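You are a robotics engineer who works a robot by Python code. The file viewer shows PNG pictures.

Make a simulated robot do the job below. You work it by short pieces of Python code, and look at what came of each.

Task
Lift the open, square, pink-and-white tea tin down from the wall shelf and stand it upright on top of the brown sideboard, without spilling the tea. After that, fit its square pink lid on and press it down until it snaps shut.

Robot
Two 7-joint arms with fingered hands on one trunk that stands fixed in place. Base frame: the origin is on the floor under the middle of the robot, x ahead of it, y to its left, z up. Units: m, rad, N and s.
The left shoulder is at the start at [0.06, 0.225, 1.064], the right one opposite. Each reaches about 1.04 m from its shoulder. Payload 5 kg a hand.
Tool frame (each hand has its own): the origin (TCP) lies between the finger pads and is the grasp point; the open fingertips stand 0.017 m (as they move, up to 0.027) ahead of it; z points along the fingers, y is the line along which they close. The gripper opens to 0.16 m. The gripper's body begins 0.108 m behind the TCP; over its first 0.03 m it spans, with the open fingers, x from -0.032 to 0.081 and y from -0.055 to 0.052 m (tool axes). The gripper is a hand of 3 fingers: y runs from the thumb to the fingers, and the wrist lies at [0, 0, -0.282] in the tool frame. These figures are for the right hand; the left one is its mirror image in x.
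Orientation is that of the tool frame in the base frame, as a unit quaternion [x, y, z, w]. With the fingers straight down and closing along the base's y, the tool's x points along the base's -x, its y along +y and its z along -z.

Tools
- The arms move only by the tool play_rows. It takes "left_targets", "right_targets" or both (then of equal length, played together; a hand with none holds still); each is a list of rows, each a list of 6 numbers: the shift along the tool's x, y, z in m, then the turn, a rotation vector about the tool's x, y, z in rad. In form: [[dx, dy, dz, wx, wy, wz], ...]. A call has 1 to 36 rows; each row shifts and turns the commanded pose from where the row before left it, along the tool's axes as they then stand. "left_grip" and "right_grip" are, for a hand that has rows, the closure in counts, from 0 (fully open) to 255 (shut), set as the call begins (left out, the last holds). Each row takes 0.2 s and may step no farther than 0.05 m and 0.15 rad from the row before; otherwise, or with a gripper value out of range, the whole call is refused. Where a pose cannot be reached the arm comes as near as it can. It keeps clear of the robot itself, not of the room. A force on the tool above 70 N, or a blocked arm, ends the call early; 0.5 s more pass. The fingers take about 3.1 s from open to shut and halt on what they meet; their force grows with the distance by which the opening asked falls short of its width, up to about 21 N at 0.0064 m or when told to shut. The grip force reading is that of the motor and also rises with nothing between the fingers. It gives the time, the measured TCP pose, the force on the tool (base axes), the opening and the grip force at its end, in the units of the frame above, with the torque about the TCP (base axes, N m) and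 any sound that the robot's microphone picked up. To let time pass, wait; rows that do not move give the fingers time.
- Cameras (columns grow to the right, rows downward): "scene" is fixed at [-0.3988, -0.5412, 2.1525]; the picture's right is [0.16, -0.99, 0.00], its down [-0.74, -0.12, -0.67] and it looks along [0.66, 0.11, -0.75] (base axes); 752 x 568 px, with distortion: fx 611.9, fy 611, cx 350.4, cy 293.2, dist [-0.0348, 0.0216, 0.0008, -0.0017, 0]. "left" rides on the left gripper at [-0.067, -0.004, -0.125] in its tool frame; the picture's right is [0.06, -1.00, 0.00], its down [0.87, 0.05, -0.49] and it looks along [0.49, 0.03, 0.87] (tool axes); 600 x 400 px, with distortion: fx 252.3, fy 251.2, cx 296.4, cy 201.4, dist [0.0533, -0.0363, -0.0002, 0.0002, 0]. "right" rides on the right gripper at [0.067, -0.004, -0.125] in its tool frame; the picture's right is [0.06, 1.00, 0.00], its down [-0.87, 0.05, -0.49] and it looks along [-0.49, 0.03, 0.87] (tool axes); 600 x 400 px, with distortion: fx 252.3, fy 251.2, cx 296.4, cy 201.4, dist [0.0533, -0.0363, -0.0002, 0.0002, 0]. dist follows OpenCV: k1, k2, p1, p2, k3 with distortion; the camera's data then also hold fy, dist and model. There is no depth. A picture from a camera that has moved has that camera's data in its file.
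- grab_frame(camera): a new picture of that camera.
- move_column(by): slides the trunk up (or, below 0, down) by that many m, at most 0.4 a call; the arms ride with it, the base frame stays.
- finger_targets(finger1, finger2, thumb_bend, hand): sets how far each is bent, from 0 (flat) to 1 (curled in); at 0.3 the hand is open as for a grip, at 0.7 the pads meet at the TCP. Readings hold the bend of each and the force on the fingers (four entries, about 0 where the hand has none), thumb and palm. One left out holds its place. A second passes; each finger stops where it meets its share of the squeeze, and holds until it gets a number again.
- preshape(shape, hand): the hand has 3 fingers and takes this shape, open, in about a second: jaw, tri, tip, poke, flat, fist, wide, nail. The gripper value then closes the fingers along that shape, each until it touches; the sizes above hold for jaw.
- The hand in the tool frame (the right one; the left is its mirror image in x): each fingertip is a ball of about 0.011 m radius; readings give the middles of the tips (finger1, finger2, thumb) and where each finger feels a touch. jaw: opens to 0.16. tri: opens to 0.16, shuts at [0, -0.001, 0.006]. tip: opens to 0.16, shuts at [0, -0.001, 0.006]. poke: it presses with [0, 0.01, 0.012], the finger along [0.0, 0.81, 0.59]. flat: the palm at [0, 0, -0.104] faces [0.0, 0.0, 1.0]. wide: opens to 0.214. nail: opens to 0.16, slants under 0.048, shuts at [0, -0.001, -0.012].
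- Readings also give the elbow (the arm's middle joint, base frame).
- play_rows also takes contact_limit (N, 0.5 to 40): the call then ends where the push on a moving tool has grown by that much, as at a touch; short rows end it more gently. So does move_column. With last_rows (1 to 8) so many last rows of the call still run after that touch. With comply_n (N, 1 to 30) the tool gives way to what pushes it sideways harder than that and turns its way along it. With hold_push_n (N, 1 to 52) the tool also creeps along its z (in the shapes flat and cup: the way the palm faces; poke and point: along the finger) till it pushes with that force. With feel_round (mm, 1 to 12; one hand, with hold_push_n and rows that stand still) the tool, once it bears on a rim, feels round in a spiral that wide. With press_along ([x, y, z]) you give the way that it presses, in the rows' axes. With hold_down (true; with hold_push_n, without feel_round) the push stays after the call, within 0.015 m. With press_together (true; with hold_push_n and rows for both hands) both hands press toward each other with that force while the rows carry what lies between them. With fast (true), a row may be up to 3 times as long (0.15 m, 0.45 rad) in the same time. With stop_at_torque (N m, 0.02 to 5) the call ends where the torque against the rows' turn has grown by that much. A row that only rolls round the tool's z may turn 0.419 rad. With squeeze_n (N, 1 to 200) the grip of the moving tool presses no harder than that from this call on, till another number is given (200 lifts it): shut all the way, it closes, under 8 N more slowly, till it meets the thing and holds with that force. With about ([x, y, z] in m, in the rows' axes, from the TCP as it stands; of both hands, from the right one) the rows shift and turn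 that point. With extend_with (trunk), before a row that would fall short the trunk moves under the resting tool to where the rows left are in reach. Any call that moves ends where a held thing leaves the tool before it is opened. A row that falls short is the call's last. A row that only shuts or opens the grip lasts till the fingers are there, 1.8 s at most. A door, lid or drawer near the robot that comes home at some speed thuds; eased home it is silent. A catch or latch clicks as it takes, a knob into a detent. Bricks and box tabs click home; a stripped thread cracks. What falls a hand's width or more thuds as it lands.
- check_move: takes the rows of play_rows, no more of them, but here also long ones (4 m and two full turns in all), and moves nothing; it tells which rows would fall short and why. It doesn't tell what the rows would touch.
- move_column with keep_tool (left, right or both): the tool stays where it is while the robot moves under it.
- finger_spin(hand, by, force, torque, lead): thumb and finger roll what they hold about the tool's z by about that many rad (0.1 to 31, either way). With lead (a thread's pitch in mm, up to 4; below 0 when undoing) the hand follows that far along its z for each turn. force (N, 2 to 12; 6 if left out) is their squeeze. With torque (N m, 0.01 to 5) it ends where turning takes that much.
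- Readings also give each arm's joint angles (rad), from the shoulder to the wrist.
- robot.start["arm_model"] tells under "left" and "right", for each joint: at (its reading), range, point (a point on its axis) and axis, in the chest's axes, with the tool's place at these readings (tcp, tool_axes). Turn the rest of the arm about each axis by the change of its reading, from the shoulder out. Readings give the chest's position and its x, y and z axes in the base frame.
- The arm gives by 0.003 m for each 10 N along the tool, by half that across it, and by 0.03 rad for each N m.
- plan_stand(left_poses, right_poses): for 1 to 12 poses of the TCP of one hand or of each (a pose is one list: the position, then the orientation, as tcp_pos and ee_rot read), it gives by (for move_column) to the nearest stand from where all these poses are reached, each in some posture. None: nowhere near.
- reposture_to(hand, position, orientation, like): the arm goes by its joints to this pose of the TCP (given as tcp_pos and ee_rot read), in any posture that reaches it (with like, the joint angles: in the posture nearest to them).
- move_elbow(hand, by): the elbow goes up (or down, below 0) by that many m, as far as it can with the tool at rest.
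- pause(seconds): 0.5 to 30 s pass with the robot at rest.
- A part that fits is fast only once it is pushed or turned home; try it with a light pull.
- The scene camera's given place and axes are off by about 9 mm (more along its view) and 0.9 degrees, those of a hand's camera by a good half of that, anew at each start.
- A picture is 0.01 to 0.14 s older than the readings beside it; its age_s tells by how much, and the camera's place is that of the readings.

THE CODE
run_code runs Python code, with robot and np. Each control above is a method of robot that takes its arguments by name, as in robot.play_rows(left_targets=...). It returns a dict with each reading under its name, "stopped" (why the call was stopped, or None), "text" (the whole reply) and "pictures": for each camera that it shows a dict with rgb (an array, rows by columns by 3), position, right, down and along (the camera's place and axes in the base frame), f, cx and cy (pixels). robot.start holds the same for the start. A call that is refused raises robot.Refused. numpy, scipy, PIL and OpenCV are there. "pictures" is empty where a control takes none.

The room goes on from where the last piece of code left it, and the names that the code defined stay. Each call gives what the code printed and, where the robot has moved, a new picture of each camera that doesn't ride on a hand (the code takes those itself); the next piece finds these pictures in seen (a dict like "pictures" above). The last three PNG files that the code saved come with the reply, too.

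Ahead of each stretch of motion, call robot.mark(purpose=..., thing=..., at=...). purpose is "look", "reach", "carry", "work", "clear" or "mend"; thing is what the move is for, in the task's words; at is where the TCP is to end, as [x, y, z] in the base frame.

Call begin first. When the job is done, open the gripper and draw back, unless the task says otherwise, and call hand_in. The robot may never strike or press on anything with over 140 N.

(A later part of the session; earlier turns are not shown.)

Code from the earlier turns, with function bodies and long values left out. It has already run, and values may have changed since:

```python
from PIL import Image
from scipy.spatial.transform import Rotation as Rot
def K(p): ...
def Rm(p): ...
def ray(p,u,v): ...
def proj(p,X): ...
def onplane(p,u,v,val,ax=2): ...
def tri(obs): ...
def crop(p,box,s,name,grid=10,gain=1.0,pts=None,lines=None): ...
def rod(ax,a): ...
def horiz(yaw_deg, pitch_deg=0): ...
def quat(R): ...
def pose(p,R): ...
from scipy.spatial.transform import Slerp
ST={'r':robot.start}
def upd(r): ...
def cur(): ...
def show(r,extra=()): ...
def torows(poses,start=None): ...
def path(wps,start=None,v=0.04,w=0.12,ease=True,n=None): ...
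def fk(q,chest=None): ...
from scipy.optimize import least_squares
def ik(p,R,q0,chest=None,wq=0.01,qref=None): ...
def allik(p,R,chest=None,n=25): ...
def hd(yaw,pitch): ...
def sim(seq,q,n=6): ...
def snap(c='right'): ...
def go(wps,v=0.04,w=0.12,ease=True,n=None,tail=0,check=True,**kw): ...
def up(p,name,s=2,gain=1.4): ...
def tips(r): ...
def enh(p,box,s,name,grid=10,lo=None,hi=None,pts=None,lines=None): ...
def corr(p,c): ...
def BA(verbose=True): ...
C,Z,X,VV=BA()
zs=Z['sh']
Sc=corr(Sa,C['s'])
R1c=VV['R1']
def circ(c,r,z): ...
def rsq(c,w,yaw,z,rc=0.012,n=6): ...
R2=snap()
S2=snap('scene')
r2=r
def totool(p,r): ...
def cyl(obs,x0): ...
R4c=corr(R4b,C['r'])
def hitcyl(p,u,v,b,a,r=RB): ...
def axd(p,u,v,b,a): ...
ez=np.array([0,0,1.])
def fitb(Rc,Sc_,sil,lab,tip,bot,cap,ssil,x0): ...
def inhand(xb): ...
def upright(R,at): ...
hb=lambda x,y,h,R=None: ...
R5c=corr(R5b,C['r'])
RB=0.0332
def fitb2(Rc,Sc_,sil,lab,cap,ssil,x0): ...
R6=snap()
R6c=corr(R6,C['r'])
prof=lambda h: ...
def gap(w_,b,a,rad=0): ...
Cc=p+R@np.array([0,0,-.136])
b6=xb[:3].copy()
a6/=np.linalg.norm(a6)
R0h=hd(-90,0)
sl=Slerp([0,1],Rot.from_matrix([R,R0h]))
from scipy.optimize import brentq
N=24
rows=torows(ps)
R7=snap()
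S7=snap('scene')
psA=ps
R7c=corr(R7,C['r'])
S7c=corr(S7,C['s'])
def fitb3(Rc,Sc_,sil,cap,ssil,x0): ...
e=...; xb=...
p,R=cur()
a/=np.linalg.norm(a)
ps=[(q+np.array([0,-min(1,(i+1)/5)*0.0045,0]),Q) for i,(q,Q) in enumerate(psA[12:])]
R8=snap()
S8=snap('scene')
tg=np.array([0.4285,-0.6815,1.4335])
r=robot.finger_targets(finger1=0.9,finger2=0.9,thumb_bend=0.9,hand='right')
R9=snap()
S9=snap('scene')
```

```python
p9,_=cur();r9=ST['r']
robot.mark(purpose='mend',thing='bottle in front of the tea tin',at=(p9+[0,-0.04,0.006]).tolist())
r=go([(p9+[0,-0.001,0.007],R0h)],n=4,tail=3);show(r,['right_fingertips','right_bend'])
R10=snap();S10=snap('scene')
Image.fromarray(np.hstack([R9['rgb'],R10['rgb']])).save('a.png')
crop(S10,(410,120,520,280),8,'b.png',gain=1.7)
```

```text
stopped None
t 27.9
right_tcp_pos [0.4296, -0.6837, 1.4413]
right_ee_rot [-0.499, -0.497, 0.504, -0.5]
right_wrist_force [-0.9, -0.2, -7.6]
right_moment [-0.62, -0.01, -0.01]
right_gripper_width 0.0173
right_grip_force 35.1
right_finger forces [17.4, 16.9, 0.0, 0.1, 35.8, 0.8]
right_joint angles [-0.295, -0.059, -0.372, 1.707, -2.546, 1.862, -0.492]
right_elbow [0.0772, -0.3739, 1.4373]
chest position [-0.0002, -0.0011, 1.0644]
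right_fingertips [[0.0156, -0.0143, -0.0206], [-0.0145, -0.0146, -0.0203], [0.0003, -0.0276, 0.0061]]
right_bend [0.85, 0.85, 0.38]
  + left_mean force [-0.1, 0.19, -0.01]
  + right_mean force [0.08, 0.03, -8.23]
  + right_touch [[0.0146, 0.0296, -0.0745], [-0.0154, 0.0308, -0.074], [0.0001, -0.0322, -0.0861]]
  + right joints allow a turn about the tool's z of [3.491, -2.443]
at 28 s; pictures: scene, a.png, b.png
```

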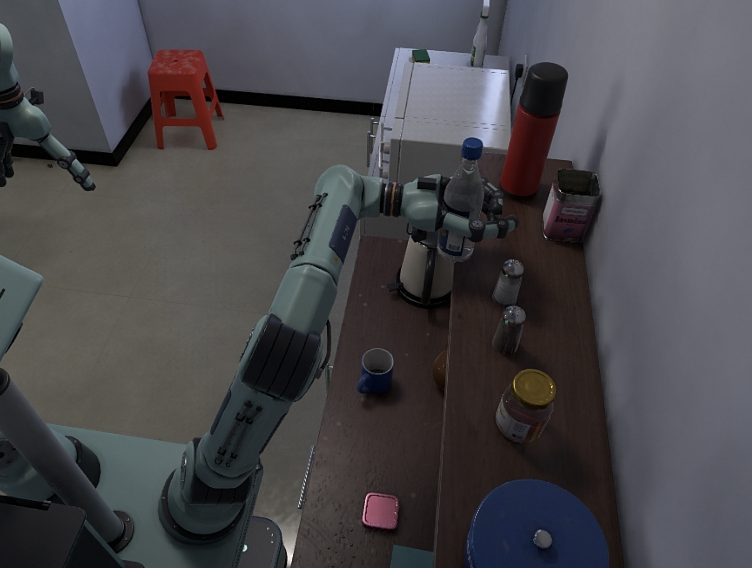

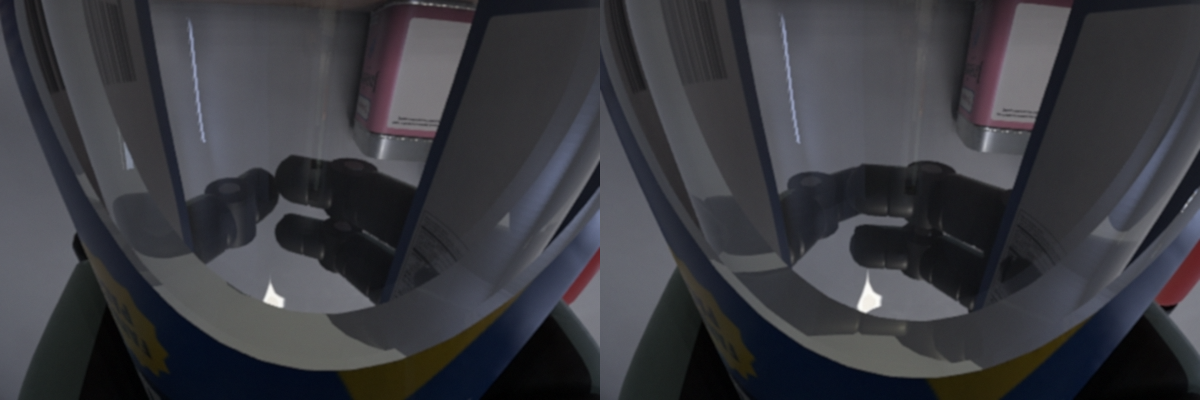

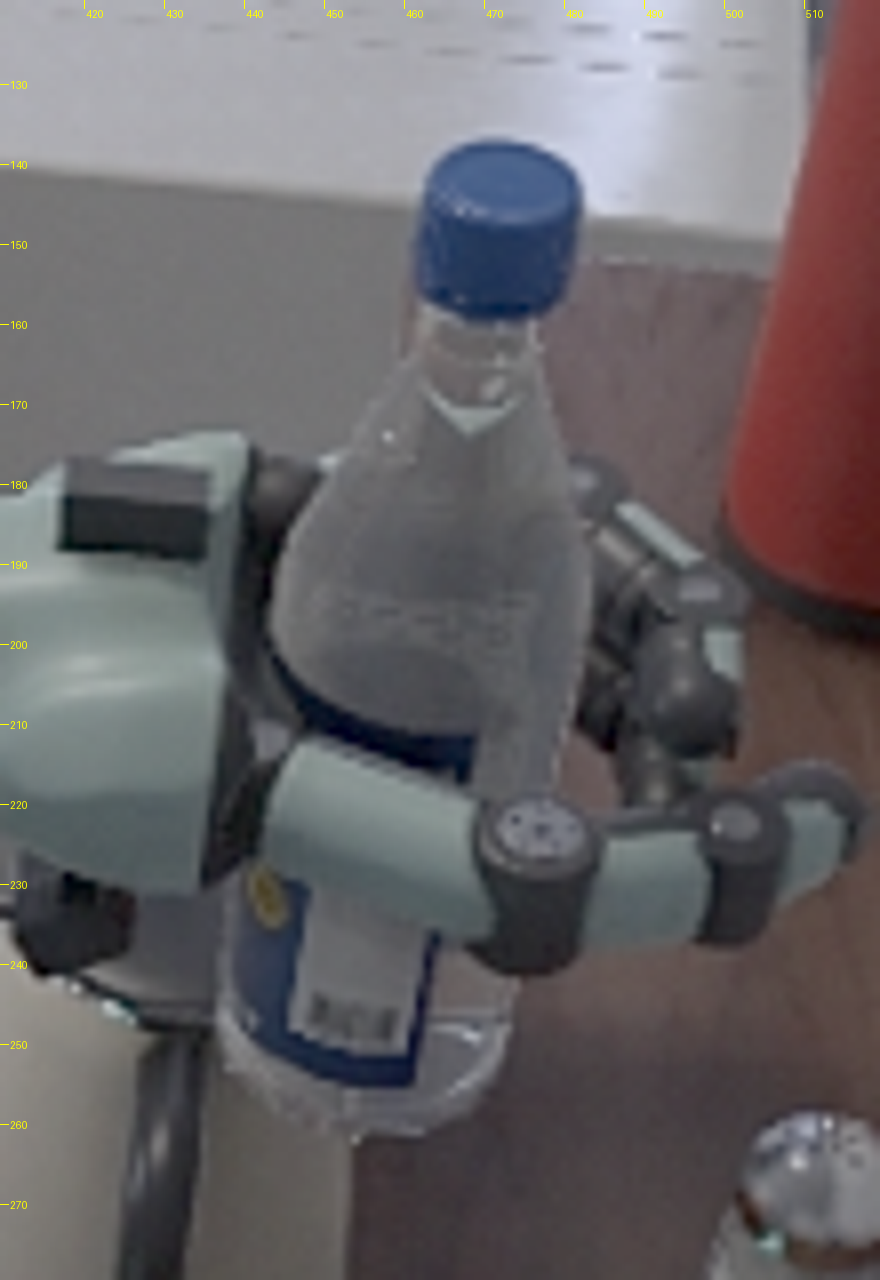

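```python
R8c=corr(R8,C['r'])
def sph(obs,x0):
    def f(x): return np.array([np.linalg.norm(np.cross(x[:3]-p['position'],ray(p,u,v)))-x[3] for p,u,v in obs])*1000
    s=least_squares(f,x0);return s.x,s.fun.round(1)
enh(R7,(80,80,180,170),8,'a.png');enh(R6,(110,90,210,180),8,'b.png')
print(cyl([(R7c,103,118),(R6c,129.5,130),(R6c,183.5,135),(R5c,139.5,133),(R5c,189.5,137),(R1c,155.5,105),(R1c,186,108),(R4c,25,95),(R4c,102,100),(Sc,502.3,268),(Sc,523.3,269)],[.33,-.70,.018]))
for p_,u,v in [(R7c,138,150),(R6c,158,159),(R5c,165,160.5),(R1c,171,121),(R4c,66,131)]:
    d=ray(p_,u,v);o=p_['position'];t=(np.array([.33,-.699])-o[:2])@d[:2]/(d[:2]@d[:2]);print(o[2].round(3),o+t*d)
# thumb discs, both ends, from hand and scene cameras
for Rp,Sp,rr_,uvR,uvS in [(R2,S2,r2,(37,238),(500,210.5)),(R7,S7,None,(98,225),(474.5,220)),(R8,S8,None,(98,225),(470,229))]:
    pr=corr(Rp,C['r']);Rtool=Rm(Rp).T@np.array([[0.0607,0.998,0.002],[-0.869,0.052,-0.492],[-0.4915,0.032,0.870]]);tp=np.array(Rp['position'])-Rtool@np.array([0.067,-0.004,-0.125])
    U,_,Vt=np.linalg.svd(Rtool);fake={'right_tcp_pos':tp,'right_ee_rot':quat(U@Vt)}
    for hw in [0.013,0.016,0.019]:
        print(hw,onplane(totool(pr,fake),*uvR,hw,0),onplane(totool(corr(Sp,C['s']),fake),*uvS,-hw,0))
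```

```text
(array([ 0.3284, -0.7007,  0.0166]), array([ 0.2,  1. , -2. , -0.6, -0. , -1.3,  2. ,  1. ,  0. , -0.4,  0.1]))
1.416 [ 0.3287 -0.6982  1.4181]
1.469 [ 0.3298 -0.6989  1.4188]
1.471 [ 0.3308 -0.6994  1.4188]
1.467 [ 0.3305 -0.6992  1.4168]
1.433 [ 0.3291 -0.6982  1.4185]
0.013 [ 0.013  -0.081  -0.0588] [-0.013  -0.0685 -0.0587]
0.016 [ 0.016  -0.0766 -0.0624] [-0.016  -0.0726 -0.0607]
0.019 [ 0.019  -0.0723 -0.0659] [-0.019  -0.0768 -0.0627]
0.013 [ 0.013  -0.0681 -0.0509] [-0.013  -0.0614 -0.0519]
0.016 [ 0.016  -0.0645 -0.0549] [-0.016  -0.0651 -0.0534]
0.019 [ 0.019  -0.0609 -0.0589] [-0.019  -0.0689 -0.0549]
0.013 [ 0.013  -0.0681 -0.0509] [-0.013  -0.0615 -0.0523]
0.016 [ 0.016  -0.0645 -0.0549] [-0.016  -0.0648 -0.0526]
0.019 [ 0.019  -0.0609 -0.0589] [-0.019  -0.0681 -0.053 ]
at 28 s; pictures: a.png, b.png
```

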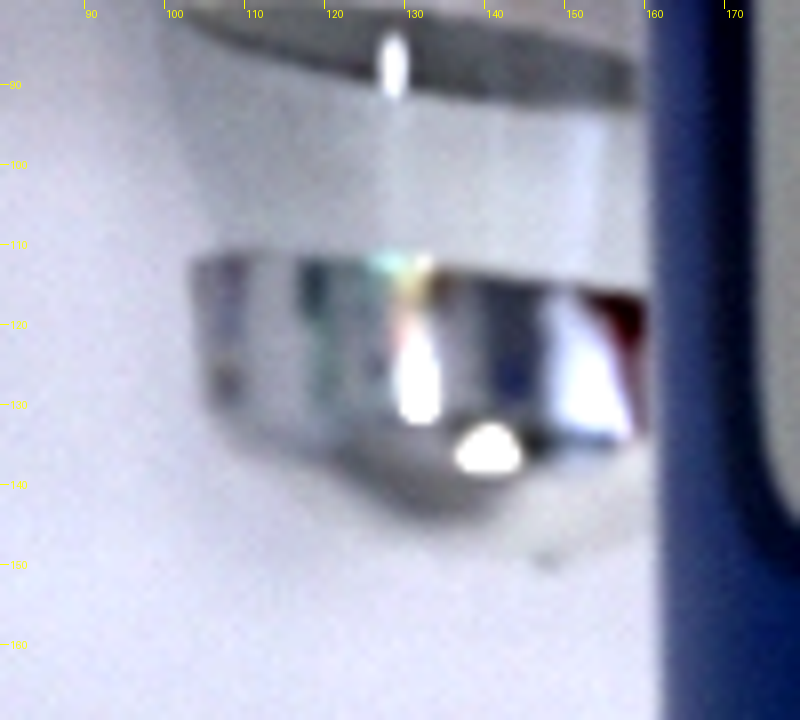

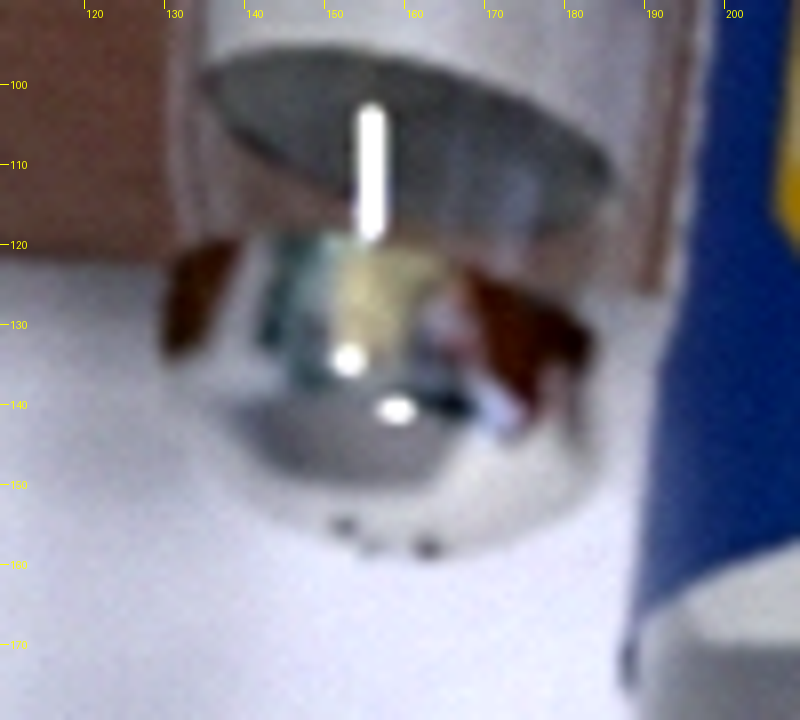

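```python
def chain(x,sg,pts,rads):
    o=[]
    for i in range(len(pts)-1):
        for s in np.linspace(0,1,6):
            y,z=np.array(pts[i])*(1-s)+np.array(pts[i+1])*s;o.append([x,sg*y,z,rads[i]*(1-s)+rads[i+1]*s])
    return o
TY=[0.005,0.033,0.040,0.068,0.091]
def fpts(t):
    m=(np.interp(t,TY,[.0455,.064,.067,.075,.072]),np.interp(t,TY,[-.050,-.054,-.055,-.061,-.060]))
    d=(np.interp(t,TY,[.024,.045,.051,.074,.086]),np.interp(t,TY,[-.012,-.015,-.016,-.019,-.019]))
    return [(.040,-.105),m,d,(t,.006)]
def handpts(tf,tt,thumb=None):
    o=chain(.015,1,fpts(tf),[.014,.0145,.012,.011])+chain(-.015,1,fpts(tf),[.014,.0145,.012,.011])+chain(0,-1,thumb or fpts(tt),[.015,.017,.0135,.011])
    for x in [-.02,.02]:
        for y in [-.042,0,.042]:
            for z in [-.123,-.15]: o.append([x,y,z,.015])
    for y in [-.012,.004]:
        for z in [-.118,-.132]: o.append([.071,y,z,.011])
    for z in [-.18,-.22,-.26,-.282]: o.append([0,0,z,.048])
    return np.array(o)
def dprof(w_,c,hs,rs):
    h=w_[:,2]-zs;rr=np.hypot(w_[:,0]-c[0],w_[:,1]-c[1]);hh=np.linspace(0,hs[-1],80);pr=np.interp(hh,hs,rs)
    return np.sqrt((h[:,None]-hh)**2+np.maximum(rr[:,None]-pr,0)**2).min(1)
SALT=(0.329,-0.700);PEP=(0.229,-0.700);THM=(0.6313,-0.7302)
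SH=([0,.05,.068,.069,.08,.086,.09],[.022,.021,.0165,.017,.017,.011,0.003])
def clr(q,Q,H,bottle=None):
    w_=q+H[:,:3]@Q.T;o={}
    o['salt']=(dprof(w_,SALT,*SH)-H[:,3]).min();o['pep']=(dprof(w_,PEP,*SH)-H[:,3]).min()
    o['flask']=(dprof(w_,THM,[0,.26],[.038,.039])-H[:,3]).min()
    o['shelf']=(np.hypot(np.maximum(w_[:,1]+0.6105,0),np.maximum(np.maximum(w_[:,2]-zs,zs-0.025-w_[:,2]),0))-H[:,3]).min()
    o['wall']=(w_[:,1]+0.852-H[:,3]).min()
    if bottle is not None: o['bottle']=(gap(w_,np.array([*bottle,zs]),ez)-H[:,3]).min()
    return {k:round(float(v)*1000) for k,v in o.items()}
Hc=handpts(0.005,0,thumb=[(.040,-.105),(.054,-.047),(.046,-.012),(.0276,.006)])
bI=np.array([0,-0.002,-0.0745]);zg=1.4349
def hbp(x,y,dz,yaw): Q=hd(yaw,0);return np.array([x,y,zg+dz])-Q@bI,Q
# interpolate the bottle's axis, not the TCP
def viapath(wps,off,**kw):
    p,R=cur();ps=path([(q+Q@off,Q) for q,Q in wps],start=(p+R@off,R),**kw);return [(q-Q@off,Q) for q,Q in ps]
PARK=(0.372,-0.648);YP=-38
ps=viapath([hbp(0.422,-0.642,0.011,-74),hbp(*PARK,0.008,YP)],bI,v=0.012,w=0.07)
for q,Q in ps[::2]+[hbp(*PARK,0,YP)]: print((q+Q@bI).round(3),clr(q,Q,Hc))
print('released',clr(*hbp(*PARK,0,YP),handpts(.033,.033)))
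rows=torows(ps);print(len(rows),robot.check_move(right_targets=rows)['text'])
```

```text
[ 0.428 -0.612  1.441] {'salt': 42, 'pep': 129, 'flask': 129, 'shelf': 47, 'wall': 148}
[ 0.426 -0.629  1.444] {'salt': 40, 'pep': 124, 'flask': 123, 'shelf': 39, 'wall': 129}
[ 0.423 -0.641  1.446] {'salt': 35, 'pep': 123, 'flask': 120, 'shelf': 36, 'wall': 115}
[ 0.418 -0.644  1.446] {'salt': 34, 'pep': 122, 'flask': 120, 'shelf': 35, 'wall': 113}
[ 0.41  -0.646  1.446] {'salt': 32, 'pep': 113, 'flask': 123, 'shelf': 35, 'wall': 113}
[ 0.399 -0.647  1.445] {'salt': 27, 'pep': 98, 'flask': 129, 'shelf': 35, 'wall': 114}
[ 0.387 -0.648  1.444] {'salt': 21, 'pep': 79, 'flask': 136, 'shelf': 34, 'wall': 115}
[ 0.375 -0.648  1.443] {'salt': 15, 'pep': 62, 'flask': 144, 'shelf': 33, 'wall': 117}
[ 0.372 -0.648  1.435] {'salt': 7, 'pep': 57, 'flask': 146, 'shelf': 24, 'wall': 117}
released {'salt': 4, 'pep': 57, 'flask': 135, 'shelf': 24, 'wall': 119}
16 every row is in reach
right fingertips at the last pose, as now bent (base frame): [[0.406, -0.691, 1.427], [0.406, -0.692, 1.457], [0.42, -0.717, 1.442]]
at 28 s; pictures: scene
```

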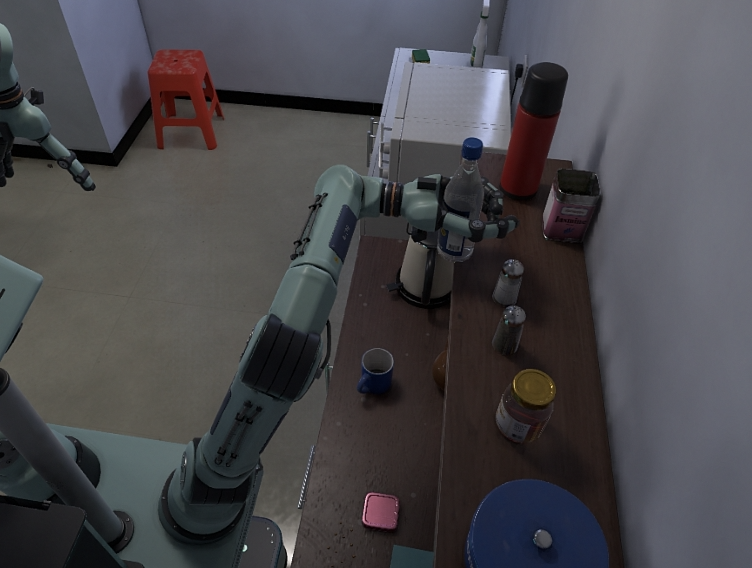

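```python
for x in [0.372,0.38,0.388]:
    print(x,[(yw,clr(*hbp(x,-0.646,0,yw),Hc)['salt'],clr(*hbp(x,-0.646,0,yw),handpts(.033,.033))['salt']) for yw in [-50,-38,-30,-22]])
TIN=np.array([0.527,-0.814]);TW=0.073;TH=0.114
def dtin(w_,c=None):
    c=TIN if c is None else c
    d=np.abs(w_[:,:2]-c)-(TW/2-0.012);dd=np.linalg.norm(np.maximum(d,0),axis=1)+np.minimum(d.max(1),0)-0.012
    dz=w_[:,2]-zs-TH;return np.where(dz>0,np.hypot(np.maximum(dd,0),dz),dd)
from scipy.optimize import differential_evolution
for bx in [0.372,0.38,0.388]:
  for pit in [22]:
    print('bottle x',bx)
    for y in [-0.66,-0.69,-0.72,-0.75,-0.78,-0.808]:
        best=None
        for x in np.arange(0.47,0.53,0.002):
            H=handpts(.091,.025);Q=hd(-90,pit);q=np.array([x,y,zs+0.068]);c=clr(q,Q,H,(bx,-0.646));c['tin']=round(1000*(dtin(q+H[:,:3]@Q.T)-H[:,3]).min())
            m=min(c['tin'],c['flask'],c['bottle'])
            if best is None or m>best[0]: best=(m,round(x,3),c)
        print(' ',y,best)
```

```text
0.372 [(-50, 5, 0), (-38, 8, 4), (-30, 9, 6), (-22, 8, 7)]
0.38 [(-50, 9, 4), (-38, 12, 7), (-30, 12, 9), (-22, 5, 5)]
0.388 [(-50, 13, 8), (-38, 16, 11), (-30, 13, 13), (-22, 4, 4)]
bottle x 0.372
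  -0.66 (24, np.float64(0.496), {'salt': 105, 'pep': 192, 'flask': 24, 'shelf': 41, 'wall': 170, 'bottle': 24, 'tin': 101})
  -0.69 (9, np.float64(0.49), {'salt': 84, 'pep': 176, 'flask': 9, 'shelf': 41, 'wall': 140, 'bottle': 9, 'tin': 70})
  -0.72 (7, np.float64(0.482), {'salt': 65, 'pep': 162, 'flask': 9, 'shelf': 41, 'wall': 110, 'bottle': 7, 'tin': 39})
  -0.75 (12, np.float64(0.482), {'salt': 61, 'pep': 160, 'flask': 12, 'shelf': 35, 'wall': 80, 'bottle': 19, 'tin': 13})
  -0.78 (7, np.float64(0.492), {'salt': 75, 'pep': 172, 'flask': 9, 'shelf': 35, 'wall': 50, 'bottle': 31, 'tin': 7})
  -0.808 (5, np.float64(0.5), {'salt': 93, 'pep': 186, 'flask': 9, 'shelf': 35, 'wall': 22, 'bottle': 39, 'tin': 5})
bottle x 0.38
  -0.66 (21, np.float64(0.5), {'salt': 109, 'pep': 196, 'flask': 22, 'shelf': 41, 'wall': 170, 'bottle': 21, 'tin': 102})
  -0.69 (5, np.float64(0.494), {'salt': 88, 'pep': 180, 'flask': 5, 'shelf': 41, 'wall': 140, 'bottle': 5, 'tin': 71})
  -0.72 (3, np.float64(0.486), {'salt': 69, 'pep': 166, 'flask': 5, 'shelf': 41, 'wall': 110, 'bottle': 3, 'tin': 41})
  -0.75 (12, np.float64(0.482), {'salt': 61, 'pep': 160, 'flask': 12, 'shelf': 35, 'wall': 80, 'bottle': 12, 'tin': 13})
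  -0.78 (7, np.float64(0.492), {'salt': 75, 'pep': 172, 'flask': 9, 'shelf': 35, 'wall': 50, 'bottle': 23, 'tin': 7})
  -0.808 (5, np.float64(0.5), {'salt': 93, 'pep': 186, 'flask': 9, 'shelf': 35, 'wall': 22, 'bottle': 31, 'tin': 5})
bottle x 0.388
  -0.66 (19, np.float64(0.506), {'salt': 114, 'pep': 201, 'flask': 19, 'shelf': 41, 'wall': 170, 'bottle': 19, 'tin': 103})
  -0.69 (1, np.float64(0.498), {'salt': 91, 'pep': 184, 'flask': 2, 'shelf': 41, 'wall': 140, 'bottle': 1, 'tin': 73})
  -0.72 (0, np.float64(0.49), {'salt': 73, 'pep': 170, 'flask': 1, 'shelf': 41, 'wall': 110, 'bottle': 0, 'tin': 42})
  -0.75 (8, np.float64(0.486), {'salt': 65, 'pep': 164, 'flask': 8, 'shelf': 35, 'wall': 80, 'bottle': 8, 'tin': 15})
  -0.78 (7, np.float64(0.492), {'salt': 75, 'pep': 172, 'flask': 9, 'shelf': 35, 'wall': 50, 'bottle': 15, 'tin': 7})
  -0.808 (5, np.float64(0.5), {'salt': 93, 'pep': 186, 'flask': 9, 'shelf': 35, 'wall': 22, 'bottle': 24, 'tin': 5})
at 28 s; pictures: none, as the robot has not moved
```

```python
PARK=(0.378,-0.647);YP=-34
ps=viapath([hbp(0.422,-0.641,0.011,-72),hbp(*PARK,0.007,YP)],bI,v=0.012,w=0.07)
rows=torows(ps);assert robot.check_move(right_targets=rows)['text'].startswith('every')
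robot.mark(purpose='carry',thing='bottle in front of the tea tin',at=hbp(*PARK,0,YP)[0].tolist())
r=robot.play_rows(right_targets=rows);show(r,['right_fingertips','right_bend'])
R11=snap();S11=snap('scene')
crop(R11,(0,0,600,400),2,'a.png',grid=20,gain=1.8)
crop(S11,(420,130,560,340),6,'b.png',gain=1.7)
p,R=cur();print(p+R@bI)
```

```text
stopped None
t 31.9
right_tcp_pos [0.4401, -0.6875, 1.4412]
right_ee_rot [0.208, 0.673, -0.202, 0.68]
right_wrist_force [-0.1, -0.2, -8.6]
right_moment [-0.33, -0.53, -0.03]
right_gripper_width 0.0172
right_grip_force 33.8
right_finger forces [16.5, 15.9, 0.0, 0.0, 33.9, 0.5]
right_joint angles [-0.56, -0.696, -0.578, 1.895, -2.042, 0.627, -0.635]
right_elbow [-0.1251, -0.4727, 1.3264]
chest position [0.0011, -0.0007, 1.0643]
right_fingertips [[0.0156, -0.0143, -0.0206], [-0.0145, -0.0146, -0.0203], [0.0001, -0.0276, 0.0043]]
right_bend [0.85, 0.85, 0.38]
  + right_touch [[0.0159, 0.0298, -0.0738], [-0.0149, 0.0305, -0.0741], [-0.0005, -0.0333, -0.0857]]
  + right joints allow a turn about the tool's z of [4.538, -3.84]
[ 0.377  -0.6478  1.4407]
at 32 s; pictures: scene, a.png, b.png
```

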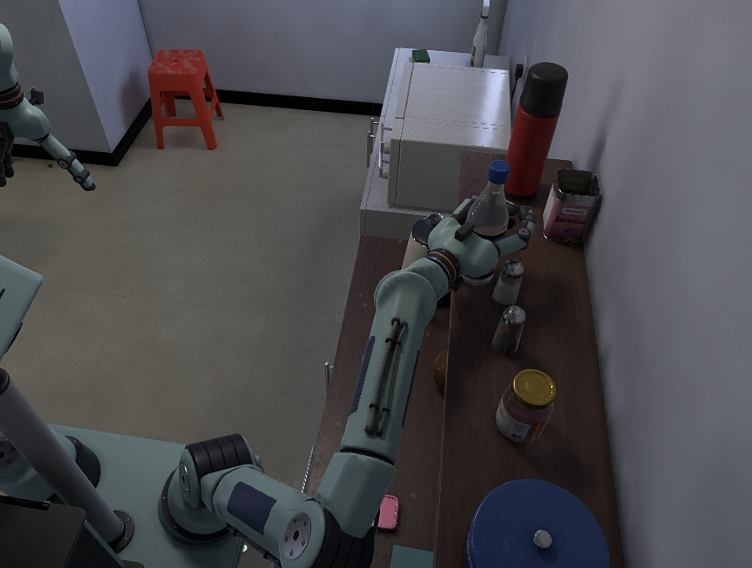

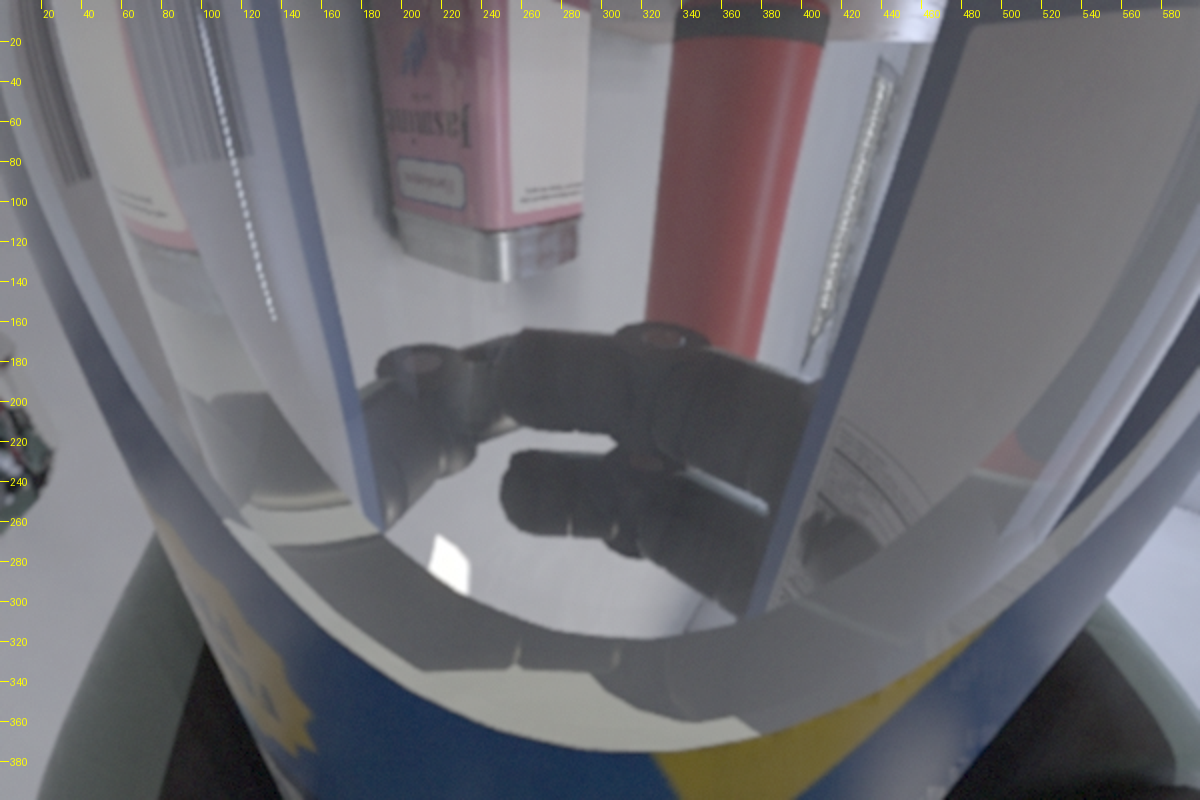

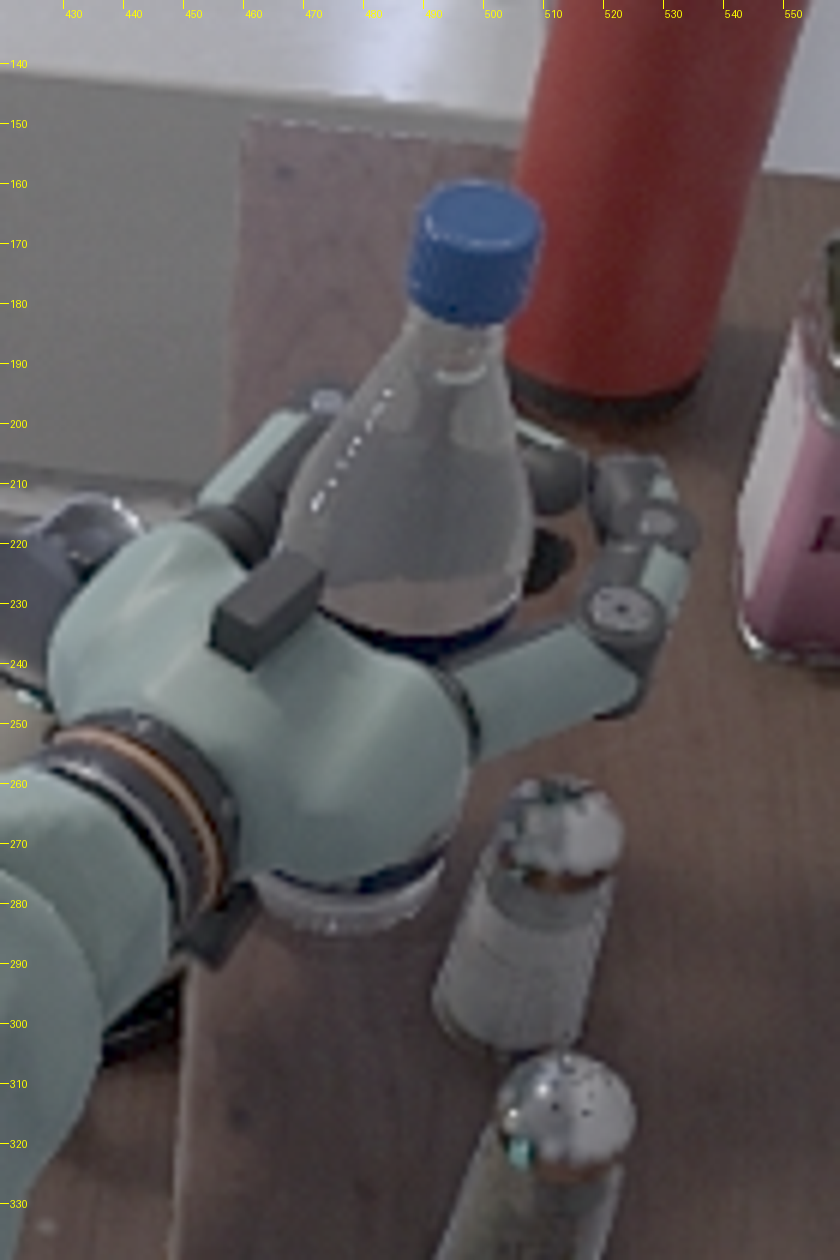

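```python
q,Q=hbp(*PARK,-0.002,YP)
r=go([(q,Q)],n=6,ease=False,tail=2,contact_limit=7);show(r,['right_fingertips','right_bend'])
S12=snap('scene');S12c=corr(S12,C['s'])
p,R=cur();b=p+R@bI;print(b)
crop(S12,(420,130,560,340),6,'b.png',gain=1.7,lines=[proj(S12c,circ(b,.033,zs)),proj(S12c,circ(b,.015,X['cap'][2]))])
```

```text
stopped None
t 33.7
right_tcp_pos [0.4411, -0.6863, 1.4341]
right_ee_rot [0.206, 0.681, -0.207, 0.672]
right_wrist_force [-0.4, 0.0, -4.3]
right_moment [-0.19, -0.31, 0.06]
right_gripper_width 0.0172
right_grip_force 32.7
right_finger forces [15.9, 16.2, 0.0, 0.0, 33.7, 0.3]
right_joint angles [-0.546, -0.688, -0.579, 1.902, -2.028, 0.628, -0.654]
right_elbow [-0.1279, -0.4696, 1.327]
chest position [0.0009, -0.0004, 1.0644]
right_fingertips [[0.0156, -0.0143, -0.0206], [-0.0145, -0.0146, -0.0203], [0.0001, -0.0276, 0.0043]]
right_bend [0.85, 0.85, 0.38]
  + left_mean force [0.12, -0.26, 0.13]
  + right_mean force [-0.04, -0.45, -4.59]
  + right_touch [[0.0145, 0.0294, -0.0739], [-0.0154, 0.0297, -0.0734], [-0.0001, -0.0324, -0.0858]]
  + right joints allow a turn about the tool's z of [4.538, -3.665]
[ 0.3782 -0.6464  1.435 ]
at 34 s; pictures: scene, b.png
```

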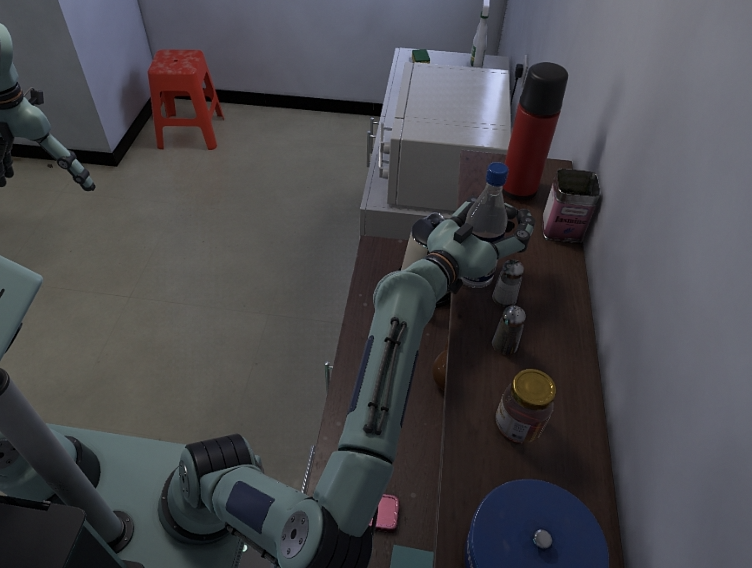

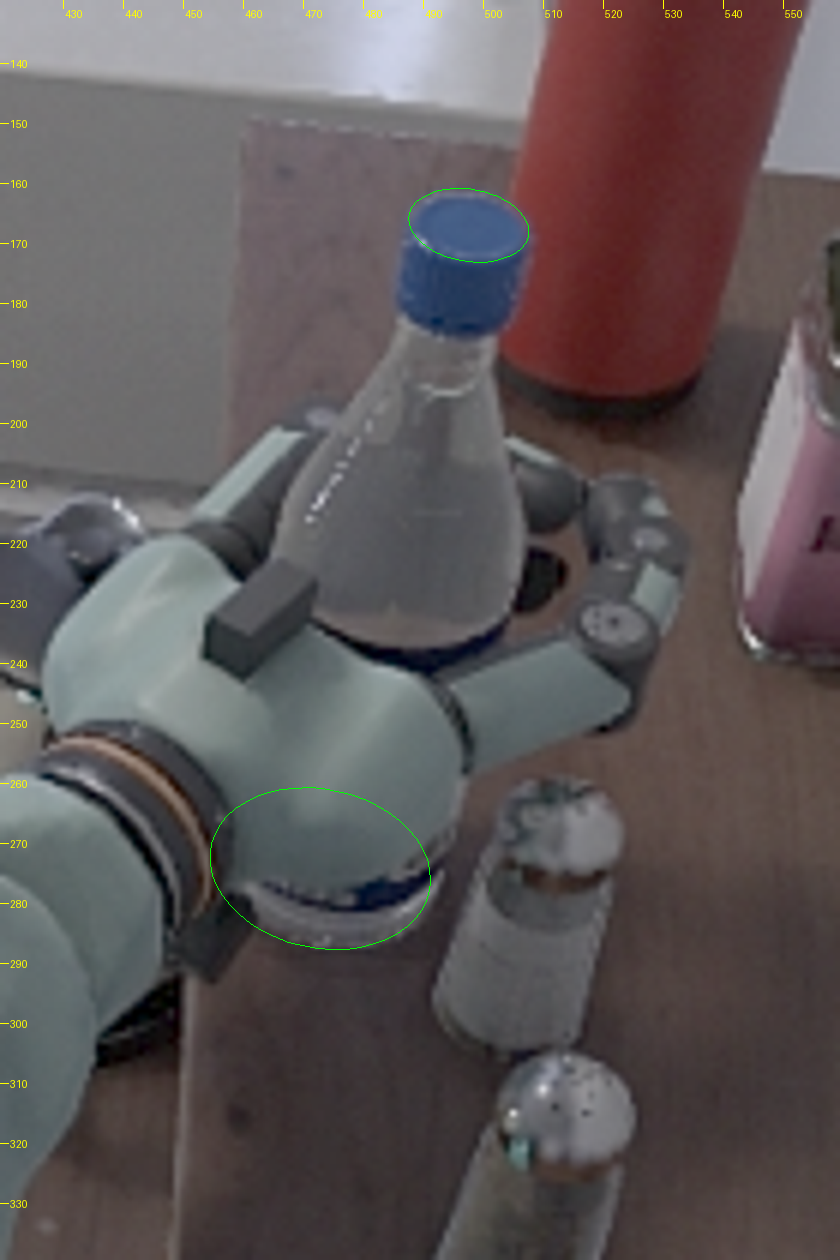

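```python
BP=(0.3785,-0.6475)
p,R=cur();Qp=hd(YP,0);fw=Qp[:,2];p12=p.copy()
pa=hbp(*BP,0.0,YP)[0]
wps=[(pa+fw*-0.006+[0,0,0.016],Qp),(pa+fw*-0.05+[0,0,0.022],Qp),(pa+fw*-0.125+[0,0,0.025],hd(YP,3))]
ps=path(wps,v=0.015)
for i,(q,Q) in enumerate(ps):
    t=min(0.058,0.033+0.005*i);print(q.round(3),t,clr(q,Q,handpts(t,t),BP))
print(robot.check_move(right_targets=torows(ps))['text'])
robot.mark(purpose='clear',thing='bottle in front of the tea tin',at=wps[-1][0].tolist())
r=robot.play_rows(right_targets=[[0.]*6]*4,right_grip=183);show(r,['right_fingertips','right_bend'])
S13=snap('scene');S13c=corr(S13,C['s'])
crop(S13,(420,130,560,340),6,'b.png',gain=1.7,lines=[proj(S13c,circ(BP,.033,zs)),proj(S13c,circ(BP,.015,X['cap'][2]))])
```

```text
[ 0.441 -0.686  1.439] 0.033 {'salt': 11, 'pep': 58, 'flask': 131, 'shelf': 29, 'wall': 123, 'bottle': -1}
[ 0.438 -0.685  1.448] 0.038 {'salt': 17, 'pep': 59, 'flask': 132, 'shelf': 37, 'wall': 121, 'bottle': 1}
[ 0.429 -0.679  1.454] 0.043000000000000003 {'salt': 20, 'pep': 59, 'flask': 143, 'shelf': 43, 'wall': 123, 'bottle': 7}
[ 0.417 -0.672  1.455] 0.048 {'salt': 20, 'pep': 60, 'flask': 156, 'shelf': 45, 'wall': 126, 'bottle': 14}
[ 0.406 -0.664  1.456] 0.053000000000000005 {'salt': 22, 'pep': 61, 'flask': 169, 'shelf': 46, 'wall': 130, 'bottle': 15}
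[ 0.395 -0.656  1.457] 0.058 {'salt': 24, 'pep': 62, 'flask': 182, 'shelf': 48, 'wall': 134, 'bottle': 16}
[ 0.383 -0.648  1.458] 0.058 {'salt': 27, 'pep': 56, 'flask': 196, 'shelf': 52, 'wall': 141, 'bottle': 13}
[ 0.372 -0.641  1.459] 0.058 {'salt': 29, 'pep': 52, 'flask': 209, 'shelf': 57, 'wall': 149, 'bottle': 12}
[ 0.361 -0.633  1.459] 0.058 {'salt': 32, 'pep': 50, 'flask': 223, 'shelf': 62, 'wall': 157, 'bottle': 15}
[ 0.349 -0.625  1.46 ] 0.058 {'salt': 35, 'pep': 49, 'flask': 237, 'shelf': 67, 'wall': 164, 'bottle': 20}
[ 0.342 -0.62   1.46 ] 0.058 {'salt': 39, 'pep': 50, 'flask': 246, 'shelf': 71, 'wall': 169, 'bottle': 25}
[ 0.338 -0.618  1.46 ] 0.058 {'salt': 41, 'pep': 51, 'flask': 250, 'shelf': 73, 'wall': 172, 'bottle': 28}
every row is in reach
right fingertips at the last pose, as now bent (base frame): [[0.312, -0.618, 1.444], [0.314, -0.619, 1.474], [0.327, -0.643, 1.458]]
stopped None
t 35.2
right_tcp_pos [0.4404, -0.6855, 1.4326]
right_ee_rot [0.205, 0.68, -0.209, 0.672]
right_wrist_force [1.0, 0.3, -1.7]
right_moment [-0.08, -0.14, -0.03]
right_gripper_width 0.04
right_grip_force 6.6
right_finger forces [3.1, 2.7, 0.0, 0.0, 5.2, 0.1]
right_joint angles [-0.548, -0.691, -0.579, 1.908, -2.044, 0.628, -0.642]
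right_elbow [-0.1242, -0.4686, 1.3257]
chest position [0.001, -0.0003, 1.0643]
right_fingertips [[0.0151, 0.0014, 0.0048], [-0.0148, 0.0007, 0.0049], [-0.0002, -0.0589, 0.0047]]
right_bend [0.73, 0.73, 0.47]
  + left_mean force [0.17, 0.11, 0.07]
  + right_mean force [-0.9, 0.3, -1.12]
  + right_touch [[0.0157, 0.028, -0.0736], [-0.0151, 0.0275, -0.0728], [0.0001, -0.0312, -0.0946]]
  + right joints allow a turn about the tool's z of [4.538, -3.665]
at 35 s; pictures: scene, b.png
```

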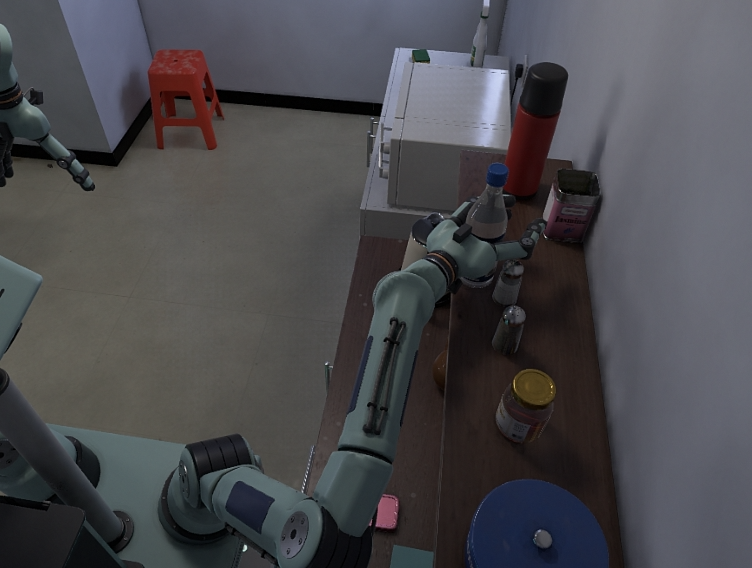

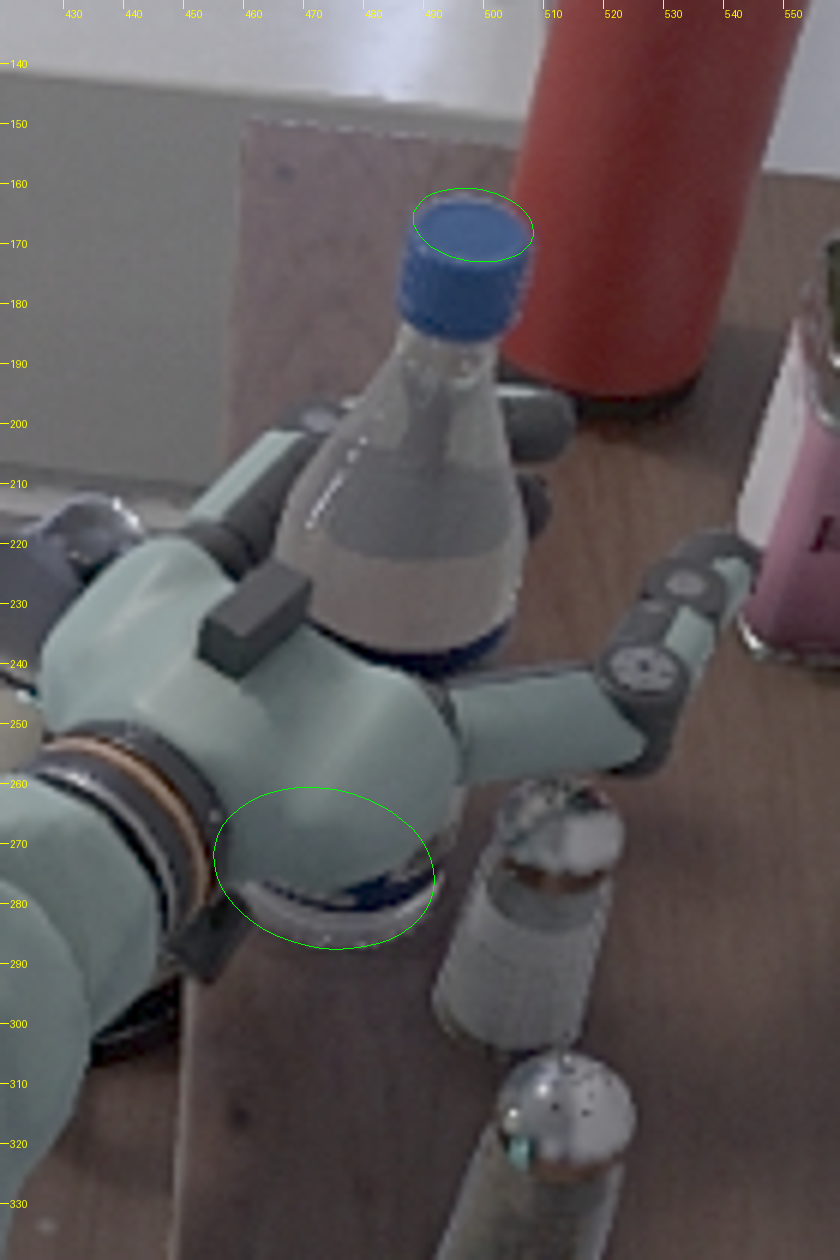

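```python
r=robot.finger_targets(finger1=0.45,finger2=0.45,hand='right');show(r,['right_fingertips','right_bend'])
S14=snap('scene');S14c=corr(S14,C['s']);R14=snap()
crop(S14,(420,130,560,340),6,'b.png',gain=1.7,lines=[proj(S14c,circ(BP,.033,zs)),proj(S14c,circ(BP,.015,X['cap'][2]))])
crop(R14,(0,0,600,400),2,'a.png',grid=20,gain=1.8)
```

```text
stopped None
t 37.2
right_tcp_pos [0.4416, -0.6862, 1.4325]
right_ee_rot [0.205, 0.682, -0.208, 0.671]
right_wrist_force [-1.5, -0.9, 0.7]
right_moment [0.01, 0.05, 0.06]
right_gripper_width 0.1032
right_grip_force 1.2
right_finger forces [0.0, 0.1, 0.0, 0.0, 1.3, 0.1]
right_joint angles [-0.546, -0.691, -0.581, 1.908, -2.033, 0.625, -0.651]
right_elbow [-0.1242, -0.4686, 1.3257]
chest position [0.0007, -0.0002, 1.0643]
right_fingertips [[0.0153, 0.0585, 0.01], [-0.0152, 0.0592, 0.01], [-0.0002, -0.0589, 0.0047]]
right_bend [0.45, 0.45, 0.47]
  + left_mean force [0.07, -0.03, 0.1]
  + right_mean force [-0.77, 0.19, -0.3]
  + right_touch [None, None, [-0.0001, -0.0295, -0.0944]]
at 37 s; pictures: scene, b.png, a.png
```

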